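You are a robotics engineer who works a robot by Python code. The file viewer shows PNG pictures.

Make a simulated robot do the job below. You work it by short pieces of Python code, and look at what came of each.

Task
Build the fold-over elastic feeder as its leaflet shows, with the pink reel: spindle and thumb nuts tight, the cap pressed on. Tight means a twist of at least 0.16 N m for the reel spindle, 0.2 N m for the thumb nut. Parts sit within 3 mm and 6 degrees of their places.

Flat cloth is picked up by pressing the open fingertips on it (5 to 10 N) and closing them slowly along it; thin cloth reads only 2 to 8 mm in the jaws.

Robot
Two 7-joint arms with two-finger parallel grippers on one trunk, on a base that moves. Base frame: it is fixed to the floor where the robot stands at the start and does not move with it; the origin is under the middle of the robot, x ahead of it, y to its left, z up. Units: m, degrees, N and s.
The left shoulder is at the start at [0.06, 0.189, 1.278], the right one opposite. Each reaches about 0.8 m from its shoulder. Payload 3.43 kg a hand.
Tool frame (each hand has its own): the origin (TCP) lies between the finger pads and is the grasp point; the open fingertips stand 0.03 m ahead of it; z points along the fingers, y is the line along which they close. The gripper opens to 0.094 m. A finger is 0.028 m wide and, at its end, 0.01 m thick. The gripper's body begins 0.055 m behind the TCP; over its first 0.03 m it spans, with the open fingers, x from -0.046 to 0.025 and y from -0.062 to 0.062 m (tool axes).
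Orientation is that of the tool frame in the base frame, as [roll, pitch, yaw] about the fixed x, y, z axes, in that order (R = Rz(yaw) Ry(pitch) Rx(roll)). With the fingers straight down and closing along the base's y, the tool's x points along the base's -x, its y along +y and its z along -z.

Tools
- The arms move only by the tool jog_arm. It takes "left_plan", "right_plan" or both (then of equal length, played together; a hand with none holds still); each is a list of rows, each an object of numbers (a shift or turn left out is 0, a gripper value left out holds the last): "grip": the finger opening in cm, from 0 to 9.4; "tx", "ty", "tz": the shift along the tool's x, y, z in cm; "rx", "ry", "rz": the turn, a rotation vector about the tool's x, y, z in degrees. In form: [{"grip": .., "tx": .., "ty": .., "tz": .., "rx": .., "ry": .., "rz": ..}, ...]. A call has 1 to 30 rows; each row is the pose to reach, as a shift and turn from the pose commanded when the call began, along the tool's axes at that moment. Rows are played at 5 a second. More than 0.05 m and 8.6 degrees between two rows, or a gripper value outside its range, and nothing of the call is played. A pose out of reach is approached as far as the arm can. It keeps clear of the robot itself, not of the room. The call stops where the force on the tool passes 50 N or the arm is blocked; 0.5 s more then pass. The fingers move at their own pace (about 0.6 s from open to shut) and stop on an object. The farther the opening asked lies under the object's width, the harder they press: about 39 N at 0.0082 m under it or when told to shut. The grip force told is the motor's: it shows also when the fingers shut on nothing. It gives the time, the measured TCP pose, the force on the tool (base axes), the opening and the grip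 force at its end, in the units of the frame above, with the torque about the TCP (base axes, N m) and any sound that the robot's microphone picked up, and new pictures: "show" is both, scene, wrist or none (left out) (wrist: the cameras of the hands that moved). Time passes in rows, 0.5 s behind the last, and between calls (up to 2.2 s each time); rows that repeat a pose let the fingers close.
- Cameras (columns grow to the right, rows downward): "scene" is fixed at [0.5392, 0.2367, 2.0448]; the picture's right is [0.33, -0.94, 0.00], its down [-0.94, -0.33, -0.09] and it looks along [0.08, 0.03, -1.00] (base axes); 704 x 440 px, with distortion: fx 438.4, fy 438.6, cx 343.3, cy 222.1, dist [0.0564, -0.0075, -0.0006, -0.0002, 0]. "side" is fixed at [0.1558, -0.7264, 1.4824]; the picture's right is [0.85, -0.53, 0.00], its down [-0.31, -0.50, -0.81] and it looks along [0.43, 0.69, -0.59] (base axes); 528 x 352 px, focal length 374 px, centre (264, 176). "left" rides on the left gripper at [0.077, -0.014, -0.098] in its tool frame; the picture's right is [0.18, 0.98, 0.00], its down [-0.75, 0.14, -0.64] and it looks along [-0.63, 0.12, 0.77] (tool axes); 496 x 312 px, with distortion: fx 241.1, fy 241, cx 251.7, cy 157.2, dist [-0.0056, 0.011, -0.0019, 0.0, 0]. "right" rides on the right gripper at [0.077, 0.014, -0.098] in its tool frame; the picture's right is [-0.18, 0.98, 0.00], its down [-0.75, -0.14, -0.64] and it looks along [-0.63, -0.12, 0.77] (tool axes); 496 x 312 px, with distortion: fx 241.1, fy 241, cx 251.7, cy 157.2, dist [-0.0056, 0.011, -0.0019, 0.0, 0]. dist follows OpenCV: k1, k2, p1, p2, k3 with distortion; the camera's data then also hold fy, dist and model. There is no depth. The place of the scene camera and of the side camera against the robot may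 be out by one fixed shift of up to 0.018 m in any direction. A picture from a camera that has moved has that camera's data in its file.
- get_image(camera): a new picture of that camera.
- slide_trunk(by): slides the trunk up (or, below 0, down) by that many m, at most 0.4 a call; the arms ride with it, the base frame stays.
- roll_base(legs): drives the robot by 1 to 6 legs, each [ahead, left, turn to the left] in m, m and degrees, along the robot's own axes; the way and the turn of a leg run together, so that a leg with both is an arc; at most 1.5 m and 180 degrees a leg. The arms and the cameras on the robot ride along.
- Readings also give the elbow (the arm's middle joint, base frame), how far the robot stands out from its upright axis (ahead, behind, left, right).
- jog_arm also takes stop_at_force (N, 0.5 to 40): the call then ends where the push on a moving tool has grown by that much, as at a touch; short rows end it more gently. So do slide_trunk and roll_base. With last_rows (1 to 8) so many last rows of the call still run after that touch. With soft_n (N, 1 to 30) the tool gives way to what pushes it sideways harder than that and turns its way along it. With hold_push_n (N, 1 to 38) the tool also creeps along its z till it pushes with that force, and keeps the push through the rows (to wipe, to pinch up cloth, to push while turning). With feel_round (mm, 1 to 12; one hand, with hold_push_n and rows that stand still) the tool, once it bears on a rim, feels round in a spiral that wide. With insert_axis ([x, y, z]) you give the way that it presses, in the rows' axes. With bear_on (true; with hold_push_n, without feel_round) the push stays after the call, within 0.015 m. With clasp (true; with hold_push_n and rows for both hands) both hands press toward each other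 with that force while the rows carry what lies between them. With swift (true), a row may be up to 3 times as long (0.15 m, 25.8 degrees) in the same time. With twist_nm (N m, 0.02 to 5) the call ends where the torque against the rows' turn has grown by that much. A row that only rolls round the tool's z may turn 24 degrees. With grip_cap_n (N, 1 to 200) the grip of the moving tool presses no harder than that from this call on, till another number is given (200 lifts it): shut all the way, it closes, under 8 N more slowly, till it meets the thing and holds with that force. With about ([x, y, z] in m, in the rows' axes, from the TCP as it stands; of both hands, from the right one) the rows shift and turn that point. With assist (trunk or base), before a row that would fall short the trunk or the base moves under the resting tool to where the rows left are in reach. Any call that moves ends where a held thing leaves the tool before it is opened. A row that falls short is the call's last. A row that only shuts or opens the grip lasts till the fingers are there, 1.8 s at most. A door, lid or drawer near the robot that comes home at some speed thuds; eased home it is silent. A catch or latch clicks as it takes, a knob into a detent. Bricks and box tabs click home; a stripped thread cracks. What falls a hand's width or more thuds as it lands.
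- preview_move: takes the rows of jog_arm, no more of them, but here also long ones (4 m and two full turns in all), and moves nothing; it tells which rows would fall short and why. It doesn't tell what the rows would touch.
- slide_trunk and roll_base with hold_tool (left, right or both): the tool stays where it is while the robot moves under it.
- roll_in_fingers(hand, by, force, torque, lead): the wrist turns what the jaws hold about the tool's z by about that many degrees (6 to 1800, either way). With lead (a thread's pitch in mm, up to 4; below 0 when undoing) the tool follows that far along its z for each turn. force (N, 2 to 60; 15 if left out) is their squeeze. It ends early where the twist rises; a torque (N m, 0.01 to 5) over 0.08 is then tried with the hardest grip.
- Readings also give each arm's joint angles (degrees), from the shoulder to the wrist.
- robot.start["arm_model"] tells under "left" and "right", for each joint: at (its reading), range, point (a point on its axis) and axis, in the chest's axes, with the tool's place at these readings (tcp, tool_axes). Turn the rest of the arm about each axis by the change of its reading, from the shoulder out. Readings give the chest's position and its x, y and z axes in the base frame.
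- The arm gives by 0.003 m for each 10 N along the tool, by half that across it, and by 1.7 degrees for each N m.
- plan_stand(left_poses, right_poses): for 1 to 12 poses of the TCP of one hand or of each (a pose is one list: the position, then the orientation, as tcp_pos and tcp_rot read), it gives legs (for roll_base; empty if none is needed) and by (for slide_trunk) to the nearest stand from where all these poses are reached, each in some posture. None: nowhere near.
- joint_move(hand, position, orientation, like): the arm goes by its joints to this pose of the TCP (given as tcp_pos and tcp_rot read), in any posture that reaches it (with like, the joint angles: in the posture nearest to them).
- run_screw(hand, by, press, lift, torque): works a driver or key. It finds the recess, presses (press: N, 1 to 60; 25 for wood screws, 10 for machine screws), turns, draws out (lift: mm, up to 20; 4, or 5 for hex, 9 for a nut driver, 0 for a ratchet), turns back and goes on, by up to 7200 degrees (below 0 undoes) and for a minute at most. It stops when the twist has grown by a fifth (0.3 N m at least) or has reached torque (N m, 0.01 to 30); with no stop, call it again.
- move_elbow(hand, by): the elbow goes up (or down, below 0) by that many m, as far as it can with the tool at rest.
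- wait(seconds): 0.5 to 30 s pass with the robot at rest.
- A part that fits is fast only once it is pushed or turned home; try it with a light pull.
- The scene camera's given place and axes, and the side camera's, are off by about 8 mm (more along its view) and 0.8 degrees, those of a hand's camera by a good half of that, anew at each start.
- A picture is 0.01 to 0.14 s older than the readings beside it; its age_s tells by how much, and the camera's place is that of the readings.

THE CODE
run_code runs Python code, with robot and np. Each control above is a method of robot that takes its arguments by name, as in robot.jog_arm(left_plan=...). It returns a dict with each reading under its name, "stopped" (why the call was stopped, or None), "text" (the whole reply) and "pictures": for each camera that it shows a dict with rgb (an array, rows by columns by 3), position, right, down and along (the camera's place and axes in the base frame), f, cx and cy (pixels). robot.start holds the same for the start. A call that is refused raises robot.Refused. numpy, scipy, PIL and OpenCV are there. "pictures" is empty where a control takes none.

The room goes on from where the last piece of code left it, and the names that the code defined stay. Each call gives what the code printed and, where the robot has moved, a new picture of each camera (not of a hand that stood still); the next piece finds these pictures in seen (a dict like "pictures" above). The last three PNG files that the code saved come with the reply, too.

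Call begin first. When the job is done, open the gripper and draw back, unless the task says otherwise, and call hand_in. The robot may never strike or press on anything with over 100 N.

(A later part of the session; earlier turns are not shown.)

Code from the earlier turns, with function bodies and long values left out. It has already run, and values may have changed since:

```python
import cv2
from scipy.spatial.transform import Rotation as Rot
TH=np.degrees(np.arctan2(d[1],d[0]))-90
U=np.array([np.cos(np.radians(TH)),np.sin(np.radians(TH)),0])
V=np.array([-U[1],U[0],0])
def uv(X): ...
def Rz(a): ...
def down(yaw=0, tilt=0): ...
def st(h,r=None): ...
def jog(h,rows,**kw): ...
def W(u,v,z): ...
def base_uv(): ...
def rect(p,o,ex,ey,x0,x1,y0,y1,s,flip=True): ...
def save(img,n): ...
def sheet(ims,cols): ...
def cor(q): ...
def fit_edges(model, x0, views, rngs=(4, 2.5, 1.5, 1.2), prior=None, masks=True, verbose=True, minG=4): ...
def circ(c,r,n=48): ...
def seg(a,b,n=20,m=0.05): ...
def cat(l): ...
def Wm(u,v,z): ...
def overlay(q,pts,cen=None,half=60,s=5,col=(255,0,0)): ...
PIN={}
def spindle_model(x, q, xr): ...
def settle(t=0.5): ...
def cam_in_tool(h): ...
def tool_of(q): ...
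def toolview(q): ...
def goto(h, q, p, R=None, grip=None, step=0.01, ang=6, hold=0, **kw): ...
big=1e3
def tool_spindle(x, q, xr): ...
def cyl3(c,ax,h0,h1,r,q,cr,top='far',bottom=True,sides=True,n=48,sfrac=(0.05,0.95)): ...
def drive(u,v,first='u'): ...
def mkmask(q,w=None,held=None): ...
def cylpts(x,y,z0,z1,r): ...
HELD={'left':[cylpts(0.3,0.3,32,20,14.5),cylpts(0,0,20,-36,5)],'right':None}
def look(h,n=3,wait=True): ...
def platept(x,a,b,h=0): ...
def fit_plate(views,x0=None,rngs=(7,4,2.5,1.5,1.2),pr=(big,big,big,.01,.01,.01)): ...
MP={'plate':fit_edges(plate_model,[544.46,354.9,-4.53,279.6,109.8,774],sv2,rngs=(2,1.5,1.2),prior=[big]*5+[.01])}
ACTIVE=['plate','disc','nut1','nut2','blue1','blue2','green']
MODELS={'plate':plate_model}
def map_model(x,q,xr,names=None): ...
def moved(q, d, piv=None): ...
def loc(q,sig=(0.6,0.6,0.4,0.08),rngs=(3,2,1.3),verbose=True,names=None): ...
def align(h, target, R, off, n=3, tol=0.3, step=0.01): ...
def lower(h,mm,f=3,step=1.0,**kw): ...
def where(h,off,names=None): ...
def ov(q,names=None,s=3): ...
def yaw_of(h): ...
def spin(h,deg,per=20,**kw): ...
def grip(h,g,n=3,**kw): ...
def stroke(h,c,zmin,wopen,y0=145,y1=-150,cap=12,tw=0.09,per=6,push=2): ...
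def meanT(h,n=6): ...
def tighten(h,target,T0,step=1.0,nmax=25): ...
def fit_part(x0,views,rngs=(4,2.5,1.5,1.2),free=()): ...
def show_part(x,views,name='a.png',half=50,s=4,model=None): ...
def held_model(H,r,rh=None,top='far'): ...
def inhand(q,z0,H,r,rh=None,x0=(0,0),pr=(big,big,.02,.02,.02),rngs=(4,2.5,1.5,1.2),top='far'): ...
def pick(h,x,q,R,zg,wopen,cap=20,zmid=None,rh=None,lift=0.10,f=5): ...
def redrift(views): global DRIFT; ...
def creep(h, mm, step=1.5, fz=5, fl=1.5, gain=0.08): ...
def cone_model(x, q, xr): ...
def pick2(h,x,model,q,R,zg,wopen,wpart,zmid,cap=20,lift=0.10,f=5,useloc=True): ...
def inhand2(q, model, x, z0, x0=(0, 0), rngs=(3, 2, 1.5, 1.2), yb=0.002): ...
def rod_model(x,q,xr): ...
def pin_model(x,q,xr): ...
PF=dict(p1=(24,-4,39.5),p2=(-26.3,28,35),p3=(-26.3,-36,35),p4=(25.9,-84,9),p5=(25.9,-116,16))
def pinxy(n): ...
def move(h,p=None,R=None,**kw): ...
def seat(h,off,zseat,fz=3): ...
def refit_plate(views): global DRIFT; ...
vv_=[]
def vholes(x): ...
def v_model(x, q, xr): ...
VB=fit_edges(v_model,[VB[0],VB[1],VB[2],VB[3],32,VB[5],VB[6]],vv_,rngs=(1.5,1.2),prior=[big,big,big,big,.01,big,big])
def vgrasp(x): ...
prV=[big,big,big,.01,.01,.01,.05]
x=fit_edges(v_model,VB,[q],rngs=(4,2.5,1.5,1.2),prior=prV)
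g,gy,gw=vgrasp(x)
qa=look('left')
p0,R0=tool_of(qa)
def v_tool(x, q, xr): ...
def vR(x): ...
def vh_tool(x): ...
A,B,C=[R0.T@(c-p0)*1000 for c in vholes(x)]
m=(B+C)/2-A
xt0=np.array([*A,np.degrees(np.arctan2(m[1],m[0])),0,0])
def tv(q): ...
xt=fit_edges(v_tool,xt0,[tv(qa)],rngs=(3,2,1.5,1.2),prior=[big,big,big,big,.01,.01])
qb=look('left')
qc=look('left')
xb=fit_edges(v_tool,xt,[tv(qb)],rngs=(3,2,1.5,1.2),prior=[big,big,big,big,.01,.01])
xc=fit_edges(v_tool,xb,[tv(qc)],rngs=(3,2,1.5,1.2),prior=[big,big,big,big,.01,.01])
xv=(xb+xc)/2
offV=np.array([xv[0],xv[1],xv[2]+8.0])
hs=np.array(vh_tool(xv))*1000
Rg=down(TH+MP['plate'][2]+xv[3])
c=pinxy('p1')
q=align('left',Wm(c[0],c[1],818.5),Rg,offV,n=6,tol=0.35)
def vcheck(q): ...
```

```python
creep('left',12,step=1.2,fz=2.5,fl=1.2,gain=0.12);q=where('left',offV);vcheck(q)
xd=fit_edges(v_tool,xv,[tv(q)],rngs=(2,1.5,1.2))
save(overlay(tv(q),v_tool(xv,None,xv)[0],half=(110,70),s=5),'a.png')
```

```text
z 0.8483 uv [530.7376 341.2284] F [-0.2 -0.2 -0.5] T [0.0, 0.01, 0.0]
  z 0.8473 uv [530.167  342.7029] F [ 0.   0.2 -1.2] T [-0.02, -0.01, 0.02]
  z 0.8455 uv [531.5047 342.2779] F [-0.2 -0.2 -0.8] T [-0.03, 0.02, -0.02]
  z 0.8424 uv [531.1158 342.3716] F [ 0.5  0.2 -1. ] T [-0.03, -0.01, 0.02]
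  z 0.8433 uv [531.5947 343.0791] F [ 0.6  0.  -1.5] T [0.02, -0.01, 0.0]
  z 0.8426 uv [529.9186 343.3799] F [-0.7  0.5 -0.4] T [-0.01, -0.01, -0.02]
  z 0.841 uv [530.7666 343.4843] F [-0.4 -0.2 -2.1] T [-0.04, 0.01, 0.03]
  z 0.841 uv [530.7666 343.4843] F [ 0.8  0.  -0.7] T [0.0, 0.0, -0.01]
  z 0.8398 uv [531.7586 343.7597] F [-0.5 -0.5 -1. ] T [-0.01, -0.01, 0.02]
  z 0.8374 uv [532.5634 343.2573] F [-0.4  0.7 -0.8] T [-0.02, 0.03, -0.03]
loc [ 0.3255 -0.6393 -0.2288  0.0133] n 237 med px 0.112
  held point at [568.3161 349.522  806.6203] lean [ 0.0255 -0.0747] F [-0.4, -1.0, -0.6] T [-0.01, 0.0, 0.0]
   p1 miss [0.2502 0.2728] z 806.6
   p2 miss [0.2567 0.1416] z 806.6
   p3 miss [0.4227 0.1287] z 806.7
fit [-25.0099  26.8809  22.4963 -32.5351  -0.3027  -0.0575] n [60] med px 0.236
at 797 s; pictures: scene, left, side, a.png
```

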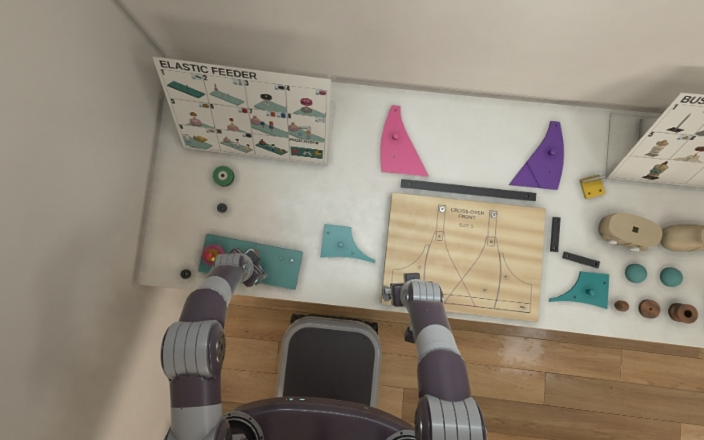

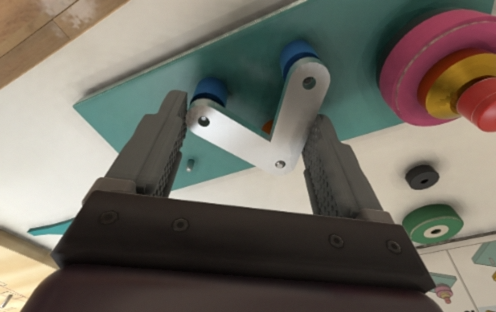

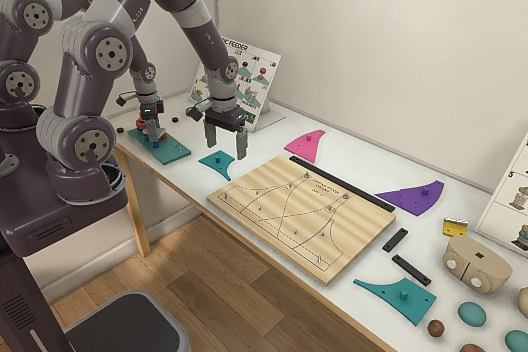

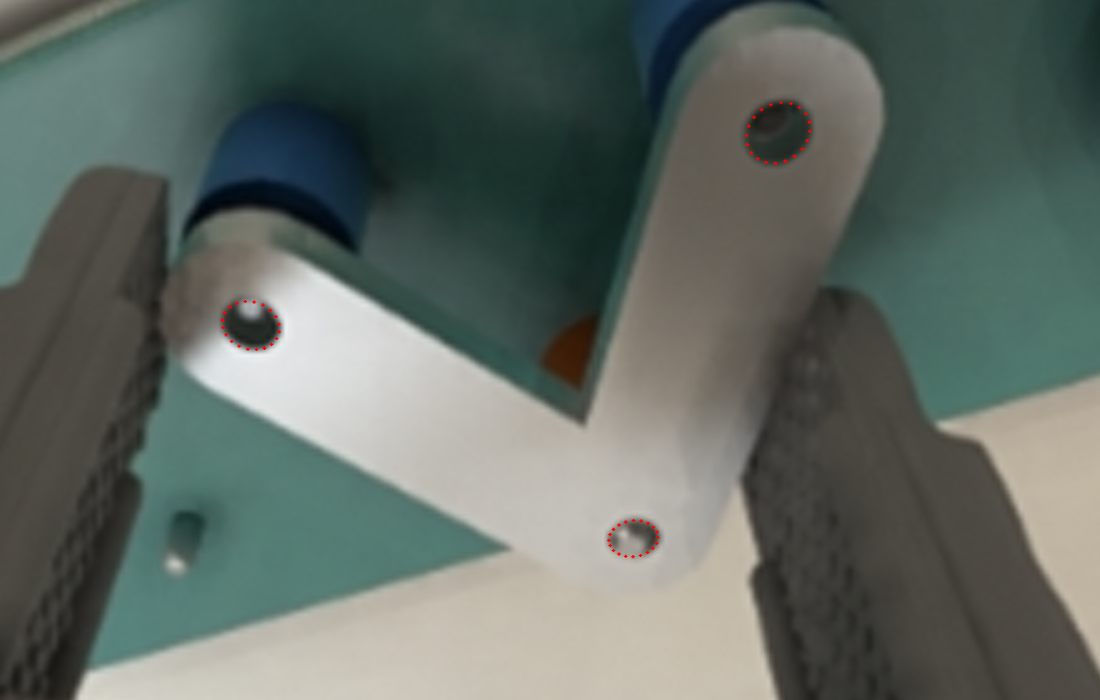

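```python
creep('left',11,step=1.0,fz=2.5,fl=1.2,gain=0.12);q=where('left',offV);vcheck(q)
p0,R0=tool_of(q);zs=(p0+R0@offV/1000)[2]*1000
assert zs<801.3,zs
r=jog('left',[dict(tz=-0.1)]*2);grip('left',8.7,3);HELD['left']=None
r=jog('left',[dict(tz=-1.5*i) for i in range(1,6)]);st('left')
for n in('rol1','rol2','rol3'):ACTIVE.remove(n)
cv3=[loc(look('left'))]
r=move('left',W(0.55,0.32,0.905),down(TH+50),grip=9.4,ang=8);cv3.append(loc(look('left')))
c=pinxy('p1');VP=fit_edges(v_model,[c[0],c[1],MP['plate'][2],807.6,32,50.05,3.37],cv3,rngs=(2,1.5,1.2),prior=[big,big,big,big,.01,.01,.01])
show_part(VP,cv3,half=75,s=5,model=v_model)
```

```text
z 0.8364 uv [531.5713 342.9819] F [-0.7  0.6 -0.9] T [-0.02, -0.04, -0.01]
  z 0.835 uv [531.6182 343.1763] F [ 0.1  0.2 -0.1] T [0.0, 0.02, 0.0]
  z 0.8338 uv [531.7586 343.7597] F [ 0.8 -0.1 -1.2] T [-0.04, -0.01, 0.0]
  z 0.8325 uv [531.5011 342.6902] F [ 0.1  0.2 -0.5] T [0.01, -0.04, 0.0]
  z 0.8319 uv [531.3606 342.1069] F [-0.1  0.1 -1.1] T [-0.07, -0.02, -0.01]
  z 0.8314 uv [532.7578 343.2105] F [-0.3  1.  -0.6] T [-0.02, 0.03, -0.01]
  z 0.8311 uv [532.7578 343.2105] F [-0.1 -0.7  1.3] T [0.07, 0.03, 0.03]
  z 0.8311 uv [533.0963 343.3347] F [-1.9 -0.1  1.8] T [0.05, 0.06, 0.01]
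  z 0.831 uv [533.0963 343.3347] F [-0.2 -0.8  4.3] T [0.04, 0.07, 0.04]
loc [-0.289  -0.6818 -0.784   0.0335] n 211 med px 0.156
  held point at [567.9917 348.8323 799.5268] lean [-0.1077  0.0194] F [0.3, -1.0, 5.2] T [0.0, 0.06, 0.04]
   p1 miss [-0.0742 -0.4169] z 799.5
   p2 miss [-0.0927 -0.5814] z 799.6
   p3 miss [ 0.1181 -0.5978] z 799.6
left pos [0.4374 0.4581 0.9059] uv [0.5325 0.343  0.9059] rot [-180.0, -0.1, 156.6] F [0.7, 0.1, 0.4] T [0.01, 0.0, -0.02] w 0.0873 g 0.0 J [8.4, 24.1, 34.6, 93.2, 0.0, 28.1, -45.4] stop None
loc [-0.592   0.3686 -0.3691  0.0578] n 179 med px 0.109
left pos [0.458  0.4393 0.905 ] uv [0.5481 0.3199 0.905 ] rot [-179.7, 0.2, -116.7] F [0.0, 0.2, -0.1] T [-0.02, 0.06, -0.01] w 0.0941 g 0.1 J [4.6, 26.2, 33.4, 90.5, 0.2, 29.5, 44.9] stop None
  err mm [1.797  0.5713 0.    ] deg [-0.04  0.36  0.24]
loc [ 0.4018  0.1403 -0.0495  0.0403] n 123 med px 0.097
fit [567.8426 348.8345  -4.2047 807.594   32.0012  50.0505   3.4616] n [59, 58] med px 0.183
at 810 s; pictures: scene, left, side, a.png
```

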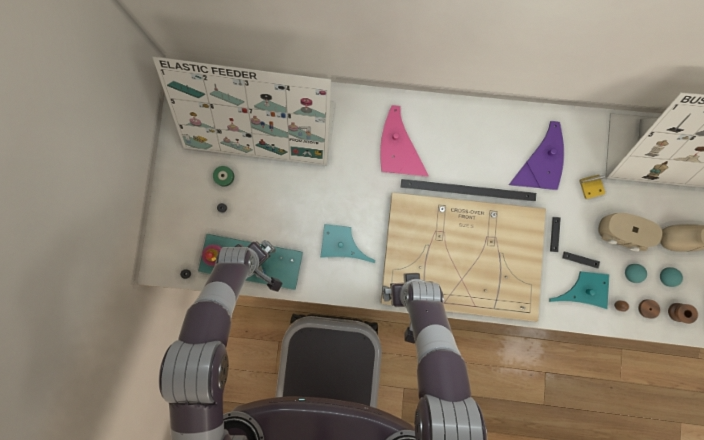

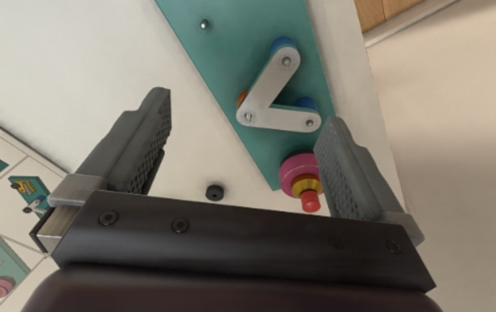

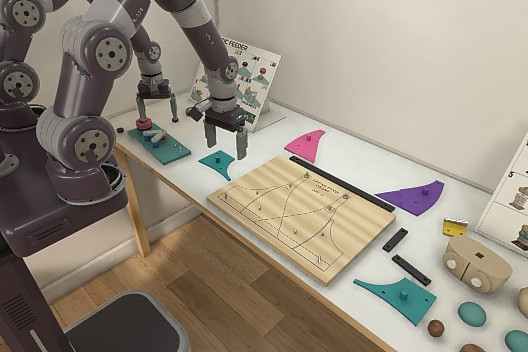

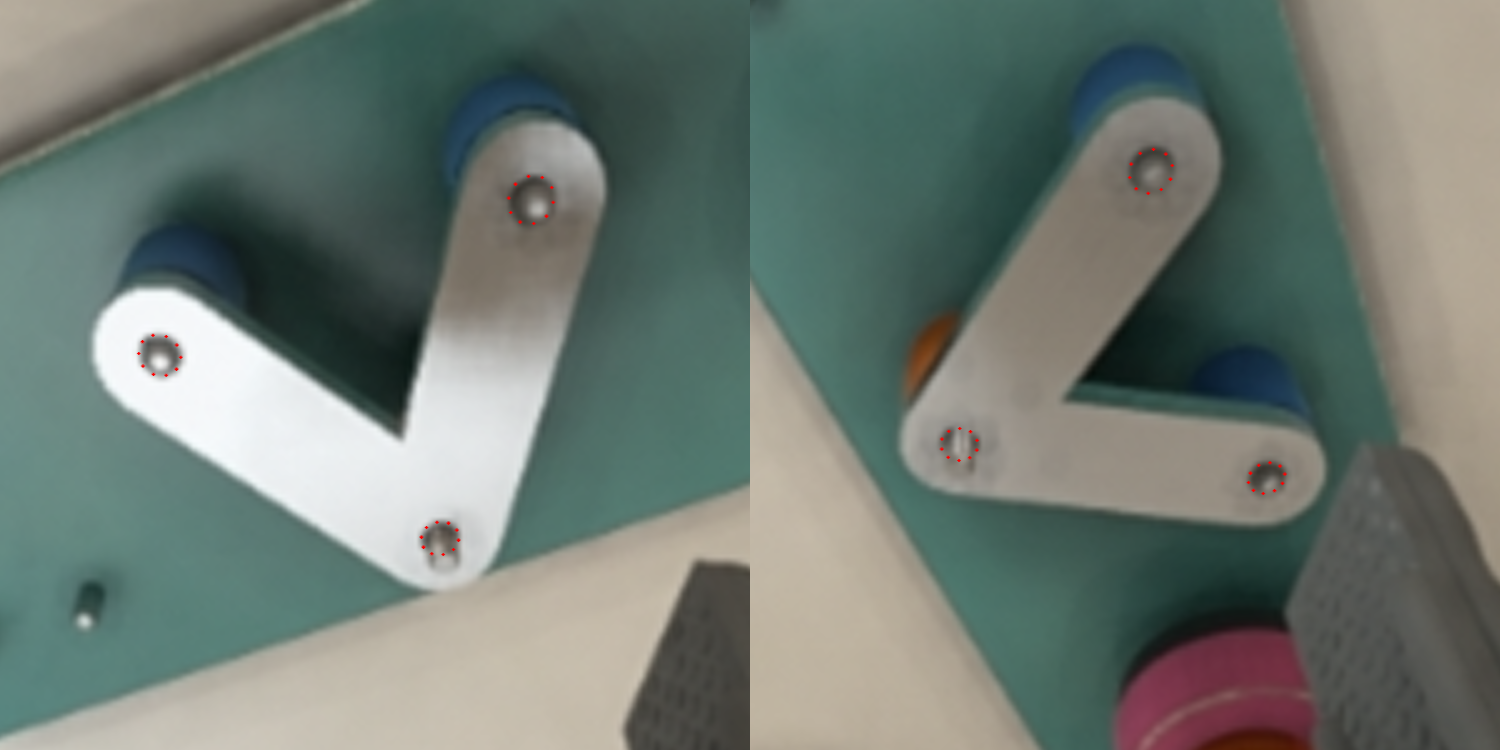

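```python
MODELS['vb']=v_model;MP['vb']=VP.copy();ACTIVE.append('vb')
r=move('left',W(0.51,0.32,0.98),down(TH))
r=drive(0.33,-0.37,first='v')
fv=[]
for u,v,z,yaw in [(0.82,-0.58,0.91,10),(0.84,-0.565,0.90,-40),(0.85,-0.56,0.89,-85)]:
    r=move('right',W(u,v,z),down(TH+yaw),grip=9.4,ang=8,stop_at_force=10);fv.append(look('right'))
save(np.hstack([rect(q,W(0,0,0.766),-V,U,0.53,0.68,0.79,0.94,4000) for q in fv]),'a.png')
save(sheet([cv2.resize(q['rgb'],None,fx=1.8,fy=1.8,interpolation=cv2.INTER_CUBIC) for q in fv],2),'b.png')
```

```text
left pos [0.4224 0.4302 0.9801] uv [0.5114 0.3194 0.9801] rot [179.9, 0.2, -166.5] F [-0.3, 0.5, -0.2] T [-0.03, -0.03, 0.02] w 0.0941 g 0.1 J [5.1, 11.5, 31.3, 101.0, 0.1, 35.9, -5.3] stop None
  err mm [-1.4914  0.3066 -0.1   ] deg [-0.14  0.17  0.04]
base (array([ 0.3376, -0.3611]), 13.6) None [0.471, 0.245, 0.282, 0.263]
left pos [0.764  0.0366 0.9776] uv [ 0.7513 -0.1433  0.9776] rot [180.0, -0.2, -166.3] F [0.6, 0.9, -0.5] T [0.01, -0.01, 0.02] w 0.0941 g 0.0 J [5.1, 11.6, 31.3, 100.9, 0.1, 36.0, -5.1] stop None
right pos [ 0.863  -0.3396  0.9593] uv [ 0.7595 -0.5322  0.9593] rot [179.7, 0.0, -156.8] F [0.3, -0.4, 0.8] T [0.02, -0.02, 0.0] w 0.094 g 0.1 J [-3.2, 28.5, 7.2, 114.7, 0.4, 29.6, -6.6] stop None
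right pos [ 0.9304 -0.3687  0.909 ] uv [ 0.8182 -0.5763  0.909 ] rot [-179.7, 0.0, -156.3] F [0.5, 0.3, -0.3] T [-0.02, 0.0, 0.01] w 0.094 g 0.1 J [3.3, 42.7, 6.4, 99.5, -0.6, 31.3, -12.9] stop None
  err mm [ 2.599  -3.2045  1.    ] deg [ 0.27  0.12 -0.16]
right pos [ 0.9508 -0.3557  0.9015] uv [ 0.8411 -0.5684  0.9015] rot [-180.0, 0.0, 153.4] F [0.7, 0.0, 0.0] T [0.03, 0.04, 0.03] w 0.094 g 0.2 J [2.0, 46.7, 6.0, 93.2, 0.1, 34.0, 38.1] stop None
  err mm [-1.8686  3.061  -1.5   ] deg [ 0.   -0.    0.14]
right pos [ 0.955  -0.3422  0.8905] uv [ 0.8483 -0.5563  0.8905] rot [179.8, 0.0, 108.2] F [0.1, -0.8, 0.2] T [-0.02, 0.01, -0.05] w 0.094 g 0.0 J [0.7, 48.8, 6.8, 90.5, 0.1, 33.6, 84.5] stop None
  err mm [ 2.4829 -3.2368 -0.5   ] deg [-0.06  0.19  0.34]
at 827 s; pictures: scene, right, left, side, a.png, b.png
```

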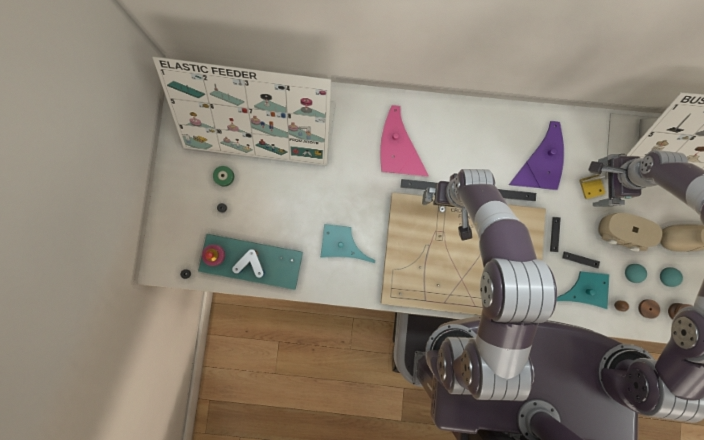

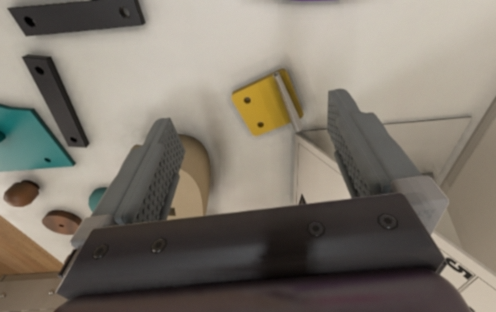

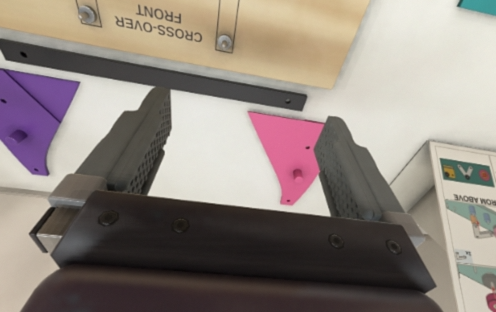

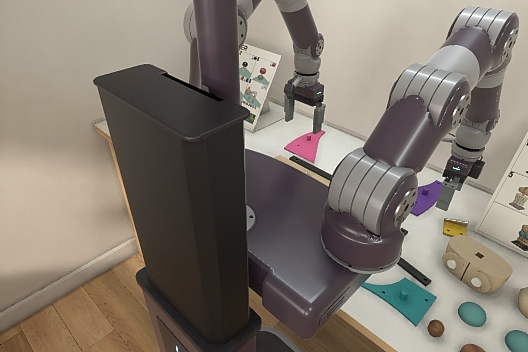

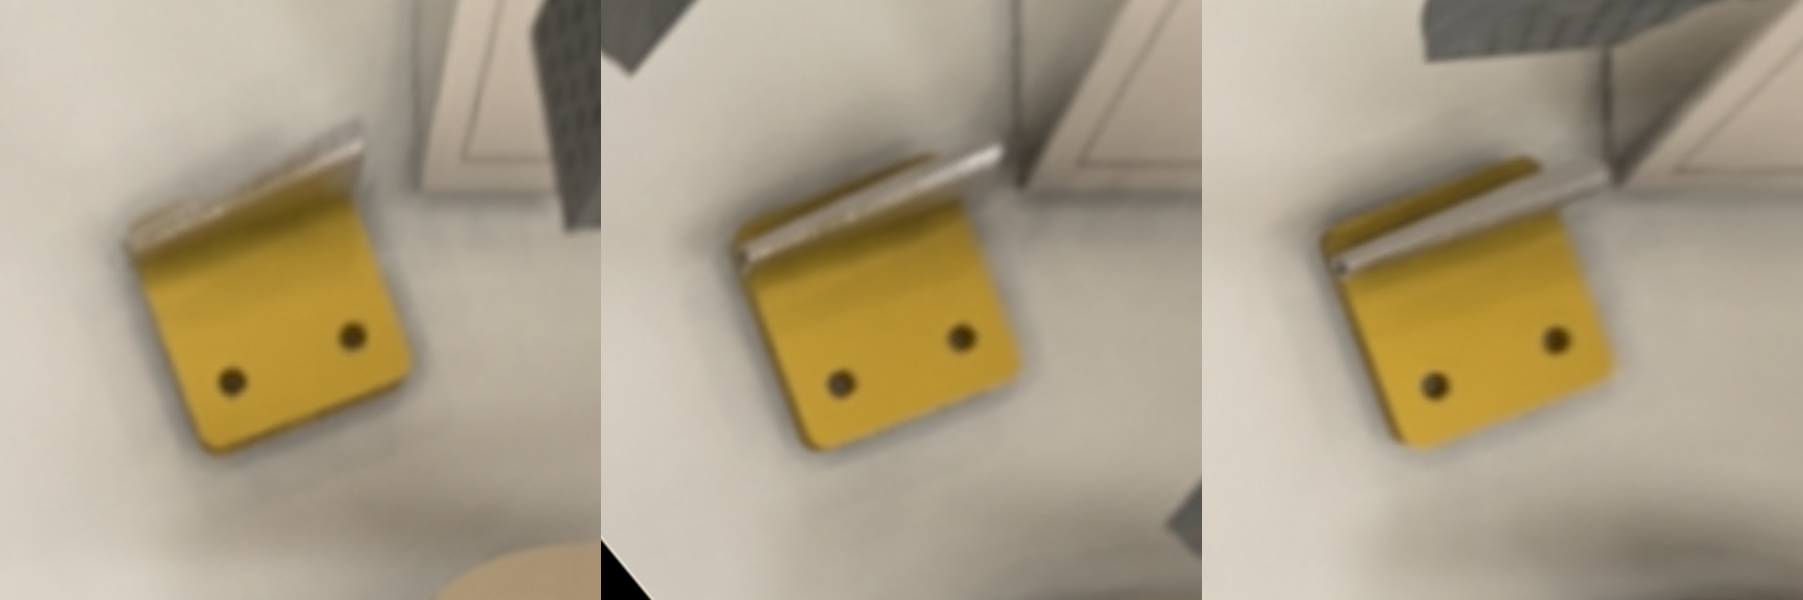

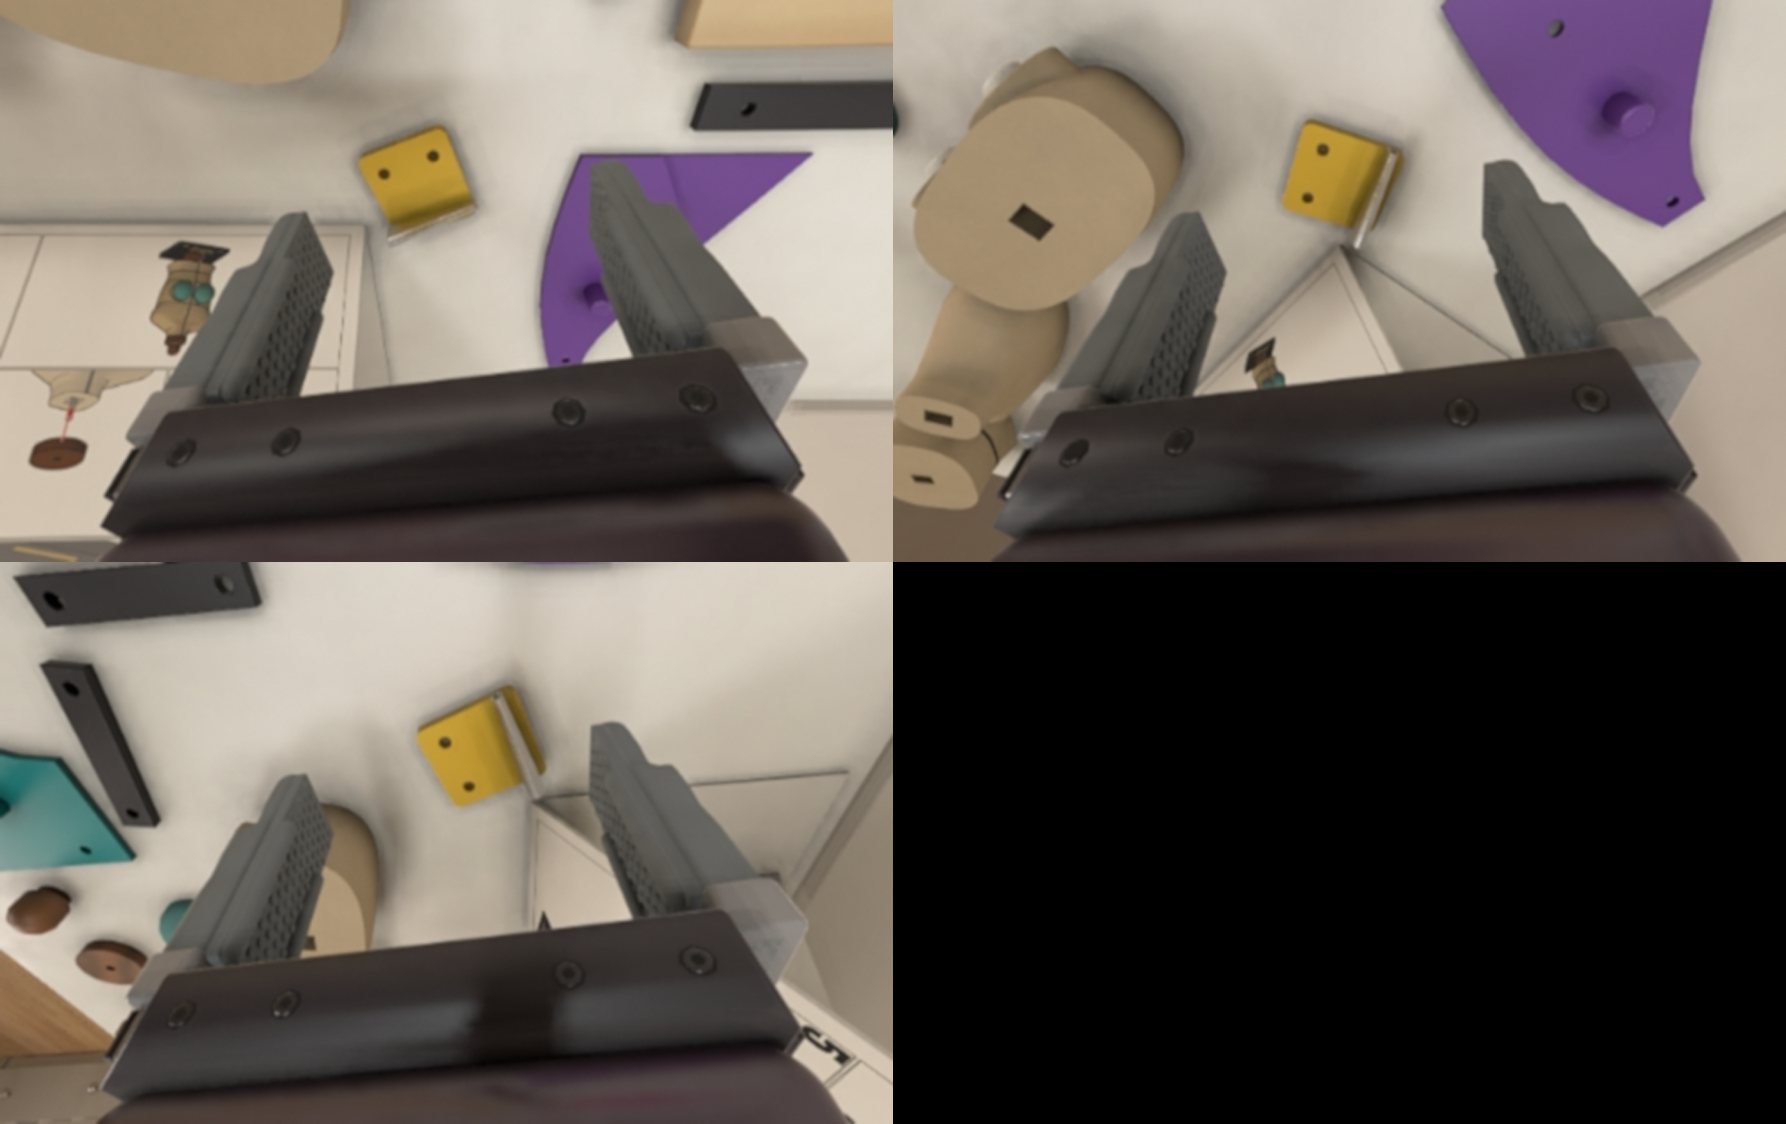

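```python
def fholes(x):
    ev=Rz(x[2])@V;c=Wm(x[0],x[1],x[3]);return [c+ev*x[4]/1000,c-ev*x[4]/1000]   # first goes on p4, second on p5
def f_model(x,q,xr): return cat([circ(c,x[5]/1000,24)[:2] for c in fholes(x)])
FO=fit_edges(f_model,[850.1,-603,-159.3,766,16,3.4],fv,rngs=(3,2,1.5,1.2))
FO=fit_edges(f_model,[FO[0],FO[1],FO[2],FO[3],16,FO[5]],fv,rngs=(1.5,1.2),prior=[big,big,big,big,.01,big])
def fgrasp(x): return Wm(x[0],x[1],x[3])-0.018*(Rz(x[2])@U),x[2]+90
g,gy=fgrasp(FO);print(uv(g),gy)
eu_,ev_=Rz(FO[2])@U,Rz(FO[2])@V
box=[g+(a*0.030*eu_+b*0.028*ev_) for a,b in((1,1),(1,-1),(-1,-1),(-1,1))]
pts=np.vstack([seg(box[i],box[(i+1)%4],15,0)[0] for i in range(4)]+[f_model(FO,None,FO)[0][::2]])
save(sheet([overlay(q,pts,half=55,s=5) for q in fv],3),'a.png')
prF=[big,big,big,.01,.01,.05]
r=goto('right',fv[-1],np.array([g[0],g[1],0.835]),down(TH+gy),grip=7.6,step=0.008,stop_at_force=6,hold=1);st('right')
q=look('right');x=fit_edges(f_model,FO,[q],rngs=(4,2.5,1.5,1.2),prior=prF);g,gy=fgrasp(x);print(uv(g),gy,uv(tool_of(q)[0]))
```

```text
fit [ 849.4114 -602.9617 -159.3104  767.7694   15.9903    3.1582] n [48, 48, 48] med px 0.285
fit [ 849.4017 -602.9445 -159.3004  767.7884   16.        3.1564] n [48, 48, 48] med px 0.25
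[ 0.8662 -0.5966  0.7678] -69.3004381796398
right pos [ 0.9823 -0.3784  0.8362] uv [ 0.8664 -0.5979  0.8362] rot [-179.4, -0.2, 124.1] F [-0.7, -0.4, 0.0] T [-0.01, 0.01, -0.01] w 0.0759 g 0.1 J [5.6, 59.1, 6.8, 81.2, 0.0, 33.2, 63.9] stop None
fit [ 849.4911 -604.4131 -159.3513  767.7888   16.0043    3.4184] n [48] med px 0.109
[ 0.8663 -0.5981  0.7678] -69.35128485158165 [ 0.866  -0.598   0.8358]
at 831 s; pictures: scene, right, side, a.png
```

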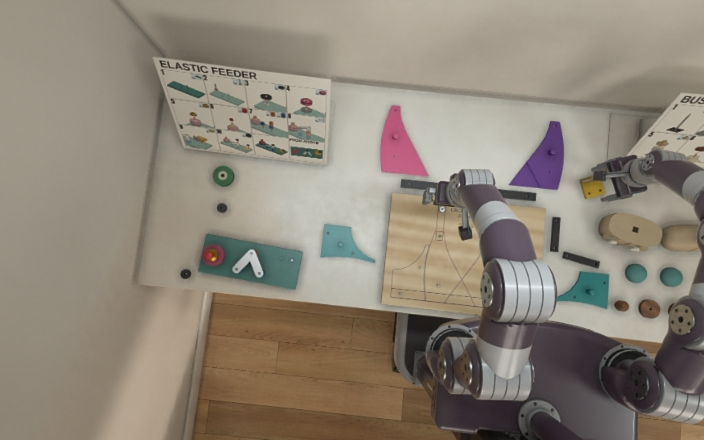

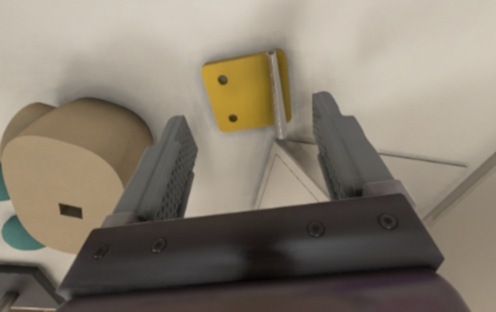

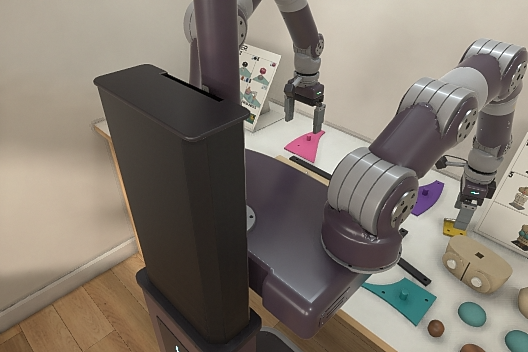

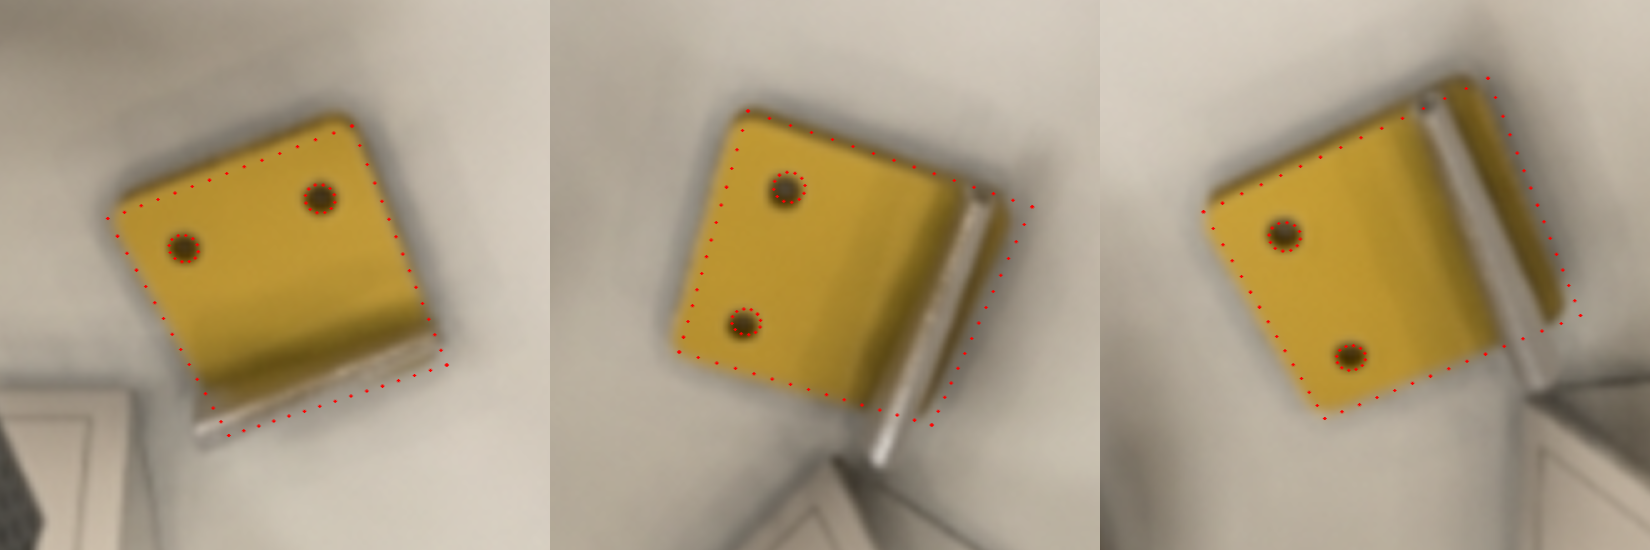

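```python
def fgrasp(x): return Wm(x[0],x[1],x[3])-0.016*(Rz(x[2])@U),x[2]+90
g,gy=fgrasp(x)
r=goto('right',q,np.array([g[0],g[1],0.803]),down(TH+gy),grip=7.2,step=0.004,stop_at_force=4,hold=1);st('right');assert not r['stopped']
q=look('right');x=fit_edges(f_model,x,[q],rngs=(4,2.5,1.5,1.2),prior=prF);g,gy=fgrasp(x)
r=goto('right',q,np.array([g[0],g[1],0.7915]),down(TH+gy),step=0.003,stop_at_force=4,hold=1);st('right')
qa=look('right');p0,R0=tool_of(qa)
def fh_tool(x):
    c=np.array(x[:3])/1000;return [c+vR(x)@[0,0.016,0],c+vR(x)@[0,-0.016,0]]
def f_tool(x,q,xr): return cat([(circ(np.zeros(3),0.0034,24)[0]@vR(x).T+c,circ(np.zeros(3),0.0034,24)[1]@vR(x).T) for c in fh_tool(x)])
A,B=[R0.T@(c-p0)*1000 for c in fholes(x)];print(A,B);m=A-B
xf0=np.array([*((A+B)/2),np.degrees(np.arctan2(-m[0],m[1])),0,0])
xf=fit_edges(f_tool,xf0,[tv(qa)],rngs=(3,2,1.5,1.2),prior=[big,big,big,big,.01,.01])
save(overlay(tv(qa),f_tool(xf,None,xf)[0],cen=(248,125),half=(100,70),s=5),'a.png')
```

```text
right pos [ 0.9804 -0.3788  0.8022] uv [ 0.8645 -0.5978  0.8022] rot [179.7, 0.0, 124.1] F [-0.5, -0.5, 0.7] T [0.02, 0.0, 0.0] w 0.0719 g 0.0 J [5.7, 63.0, 8.1, 79.1, 0.4, 29.4, 63.5] stop None
fit [ 849.3832 -604.039  -159.2033  767.7894   16.0099    3.4327] n [48] med px 0.087
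right pos [ 0.9804 -0.3812  0.7915] uv [ 0.8639 -0.6001  0.7915] rot [179.8, -0.1, 124.7] F [-0.1, 0.1, 0.3] T [-0.02, -0.03, 0.01] w 0.0719 g 0.1 J [5.9, 64.5, 8.3, 78.1, 0.4, 28.8, 62.8] stop None
[-14.7764 -15.3148  24.1453] [ 17.2427 -15.1215  24.1631]
fit [  1.8011 -14.9392  22.9541  90.3677   0.       0.0001] n [48] med px 0.075
at 835 s; pictures: scene, right, side, a.png
```

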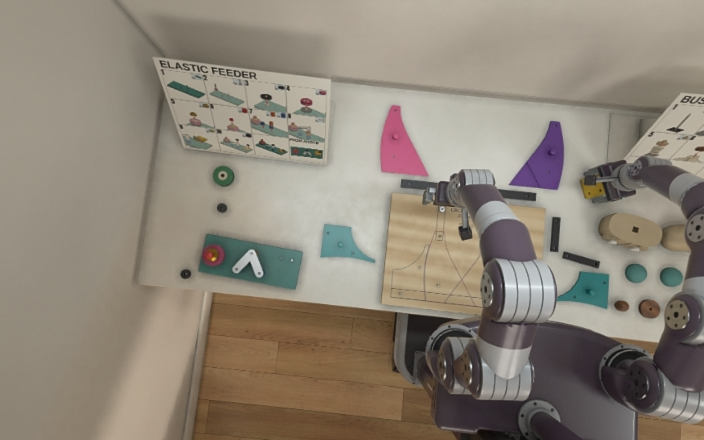

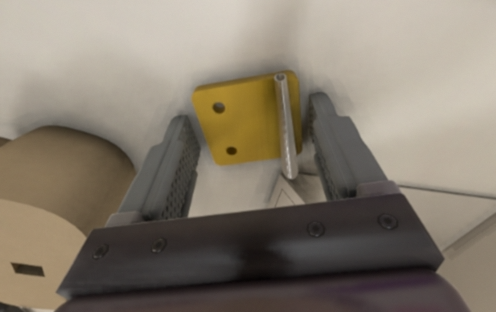

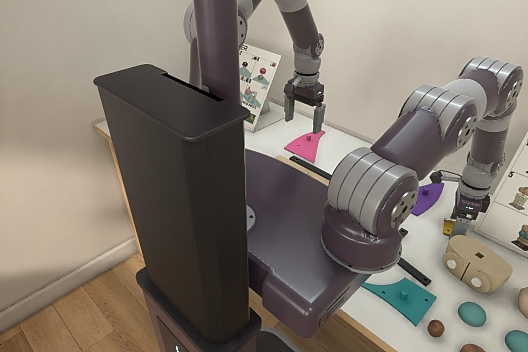

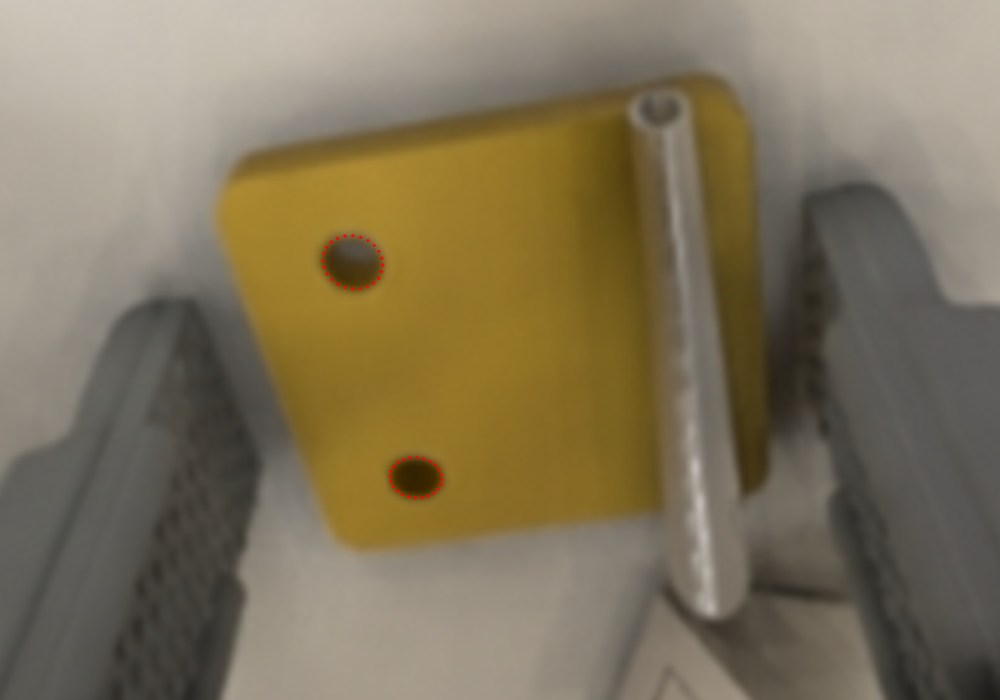

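```python
grip('right',6.4,2);grip('right',0,5,grip_cap_n=30);st('right');qb=look('right')
r=jog('right',[dict(tz=-0.4*i,tx=0.05*i) for i in range(1,5)]+[dict(tz=-1.6-1.5*i,tx=0.2+0.6*i) for i in range(1,9)],stop_at_force=12);st('right');qc=look('right')
xfb=fit_edges(f_tool,xf,[tv(qb)],rngs=(3,2,1.5,1.2),prior=[big,big,big,big,.01,.01])
xfc=fit_edges(f_tool,xfb,[tv(qc)],rngs=(3,2,1.5,1.2),prior=[big,big,big,big,.01,.01])
save(np.vstack([overlay(tv(qq_),f_tool(xx,None,xx)[0],cen=(248,125),half=(100,65),s=5) for qq_,xx in((qb,xfb),(qc,xfc))]),'a.png')
```

```text
right pos [ 0.9795 -0.3799  0.7914] uv [ 0.8633 -0.5987  0.7914] rot [-179.8, -0.2, 124.5] F [-0.4, 0.2, -0.1] T [0.0, -0.02, 0.01] w 0.0592 g 27.2 J [5.8, 64.8, 8.0, 77.5, 0.2, 29.8, 63.1] stop None
right pos [ 0.9515 -0.338   0.9259] uv [ 0.8459 -0.5514  0.9259] rot [-179.7, -0.2, 124.5] F [-0.5, -0.3, 0.5] T [0.02, 0.0, -0.03] w 0.0592 g 27.0 J [0.0, 43.8, 6.9, 91.0, 0.2, 38.5, 68.9] stop None
fit [  2.0974 -15.6233  22.8352  90.3637  -0.       0.0003] n [48] med px 0.096
fit [  2.3182 -15.5013  22.4263  90.5604   0.       0.0004] n [48] med px 0.176
at 845 s; pictures: scene, right, side, a.png
```

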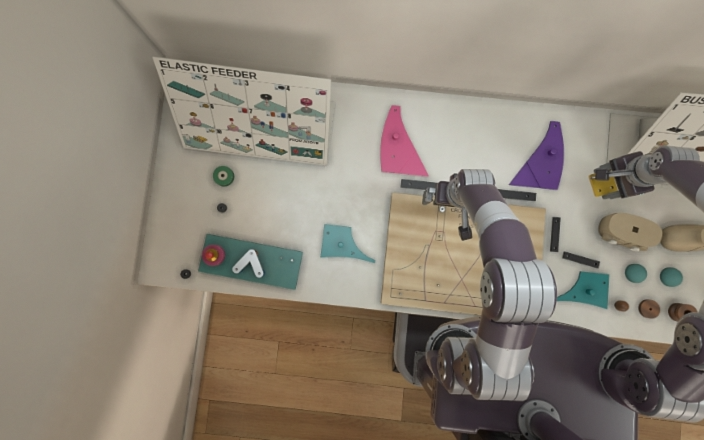

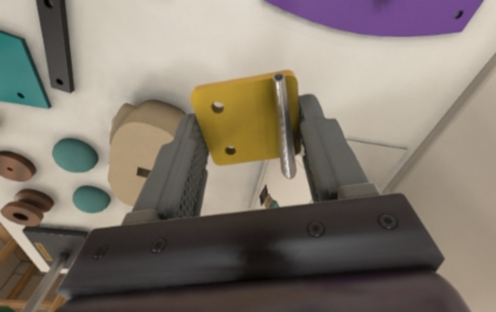

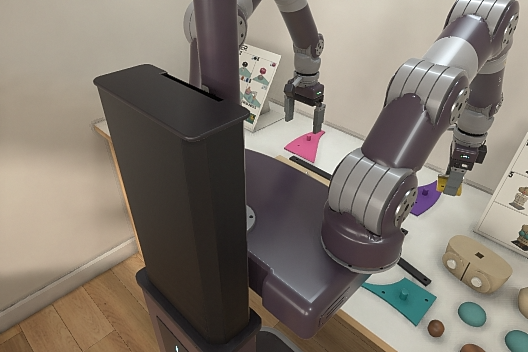

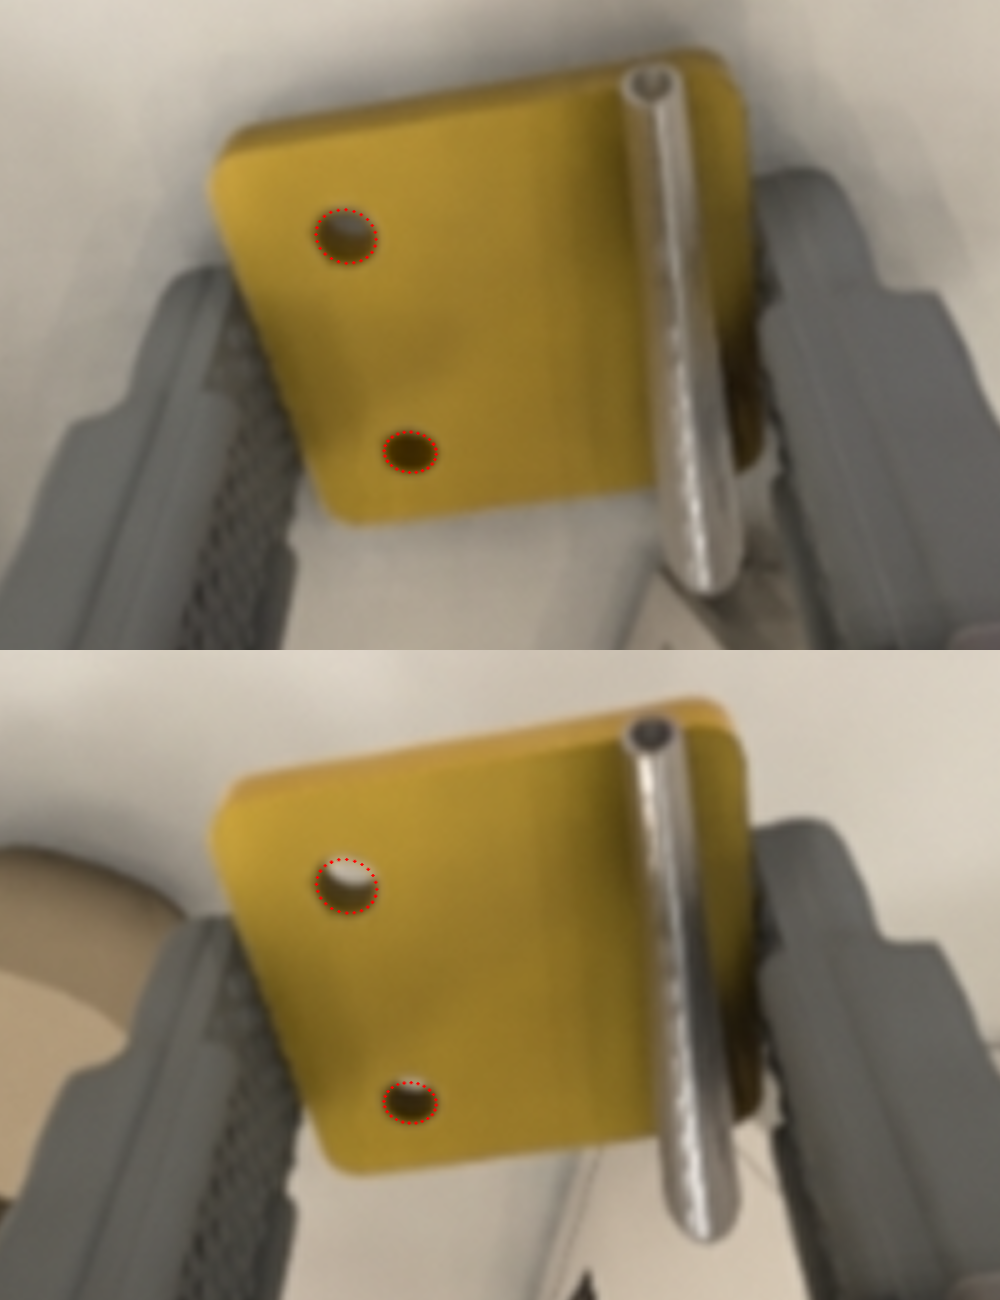

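```python
xF=xfb.copy();offF=np.array([xF[0],xF[1],xF[2]+8]);hsF=np.array(fh_tool(xF))*1000
HELD['right']=[np.array([(a+2,b,c) for a in(-29,29) for b in(-30,30) for c in(22,31)])/1000,np.array([(a+2,b,c) for a,zt in((-29,-6),(29,15)) for b in(16,25) for c in(22,zt)])/1000]
r=move('right',W(0.76,-0.54,0.95),down(TH+10),ang=6)
(bu,bv),hd=base_uv()
r=move('left',W(bu+0.40,bv+0.32,1.0),down(TH+20))
r=drive(0.12,0.20,first='u')
Rg=down(TH+MP['plate'][2]+xF[3]);c=(pinxy('p4')+pinxy('p5'))/2
r=move('right',W(0.55,0.20,0.92),Rg,ang=7);f1=loc(look('right'))
r=move('right',Wm(c[0],c[1],825)-Rg@offF/1000,Rg,step=0.015);f2=loc(look('right'))
for n in('p4','p5'):
    cc=pinxy(n);print(n,cc);fit_edges(pin_model,[cc[0],cc[1],PIN[n][2],2.95],[f1,f2],rngs=(2,1.5,1.2),prior=[big,big,.02,.02])
save(ov(f2),'a.png')
```

```text
right pos [ 0.8674 -0.3473  0.9517] uv [ 0.762  -0.5407  0.9517] rot [-179.9, 0.3, -156.7] F [0.2, -0.1, -0.5] T [0.04, 0.03, 0.0] w 0.0592 g 27.5 J [-1.8, 26.6, 13.3, 110.8, -0.1, 28.9, -7.8] stop None
  err mm [-2.0982  0.2368 -1.7   ] deg [-0.03  0.32  0.24]
left pos [0.7256 0.1324 0.9996] uv [ 0.7364 -0.0412  0.9996] rot [-179.6, 0.2, -146.4] F [-0.7, 0.4, 1.0] T [-0.02, 0.02, -0.04] w 0.0941 g 0.1 J [21.6, 11.8, 29.0, 98.7, 0.6, 40.2, -2.2] stop None
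  err mm [0.9657 0.2537 0.4   ] deg [ 0.22  0.39 -0.06]
base (array([0.1204, 0.1999]), 13.4) None [0.472, 0.252, 0.385, 0.263]
left pos [0.3874 0.6282 0.9995] uv [0.5237 0.52   0.9995] rot [-179.9, 0.3, -147.0] F [0.5, 0.3, -0.4] T [-0.03, 0.01, 0.01] w 0.0941 g 0.1 J [21.4, 11.9, 28.9, 98.6, 0.2, 40.4, -1.7] stop None
right pos [0.5214 0.1458 0.9521] uv [0.541  0.0197 0.9521] rot [-180.0, 0.4, -157.2] F [0.1, 0.2, -0.5] T [0.02, -0.03, -0.02] w 0.0592 g 26.9 J [-1.8, 26.6, 13.3, 110.8, -0.1, 28.9, -7.8] stop None
right pos [0.4881 0.3239 0.9196] uv [0.5504 0.2006 0.9196] rot [179.9, 0.0, -80.8] F [0.0, -0.7, 0.2] T [0.0, -0.01, -0.01] w 0.0592 g 27.0 J [-27.3, 38.1, 12.3, 97.1, 0.3, 32.6, -59.0] stop None
  err mm [-0.2089 -0.6937  0.4   ] deg [ 0.02 -0.1   0.15]
loc [ 0.1455  0.1036 -0.1859  0.0462] n 34 med px 0.134
right pos [0.4717 0.3756 0.8575] uv [0.5465 0.2547 0.8575] rot [180.0, -0.1, -80.8] F [0.1, -1.2, -0.3] T [-0.02, 0.01, 0.01] w 0.0592 g 27.0 J [-33.8, 49.3, 13.1, 88.0, -0.4, 29.6, -52.0] stop None
  err mm [-0.0669  1.9436 -1.6648] deg [0.1  0.02 0.15]
loc [ 0.748   0.1517 -0.1118  0.051 ] n 28 med px 0.117
p4 [563.613  269.3506]
fit [563.613  269.3506 782.9047   2.95  ] n [0, 0] med px 0.0
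p5 [561.0743 237.4515]
fit [561.0732 237.6369 790.8603   2.9494] n [0, 12] med px 0.212
at 860 s; pictures: scene, right, left, side, a.png
```

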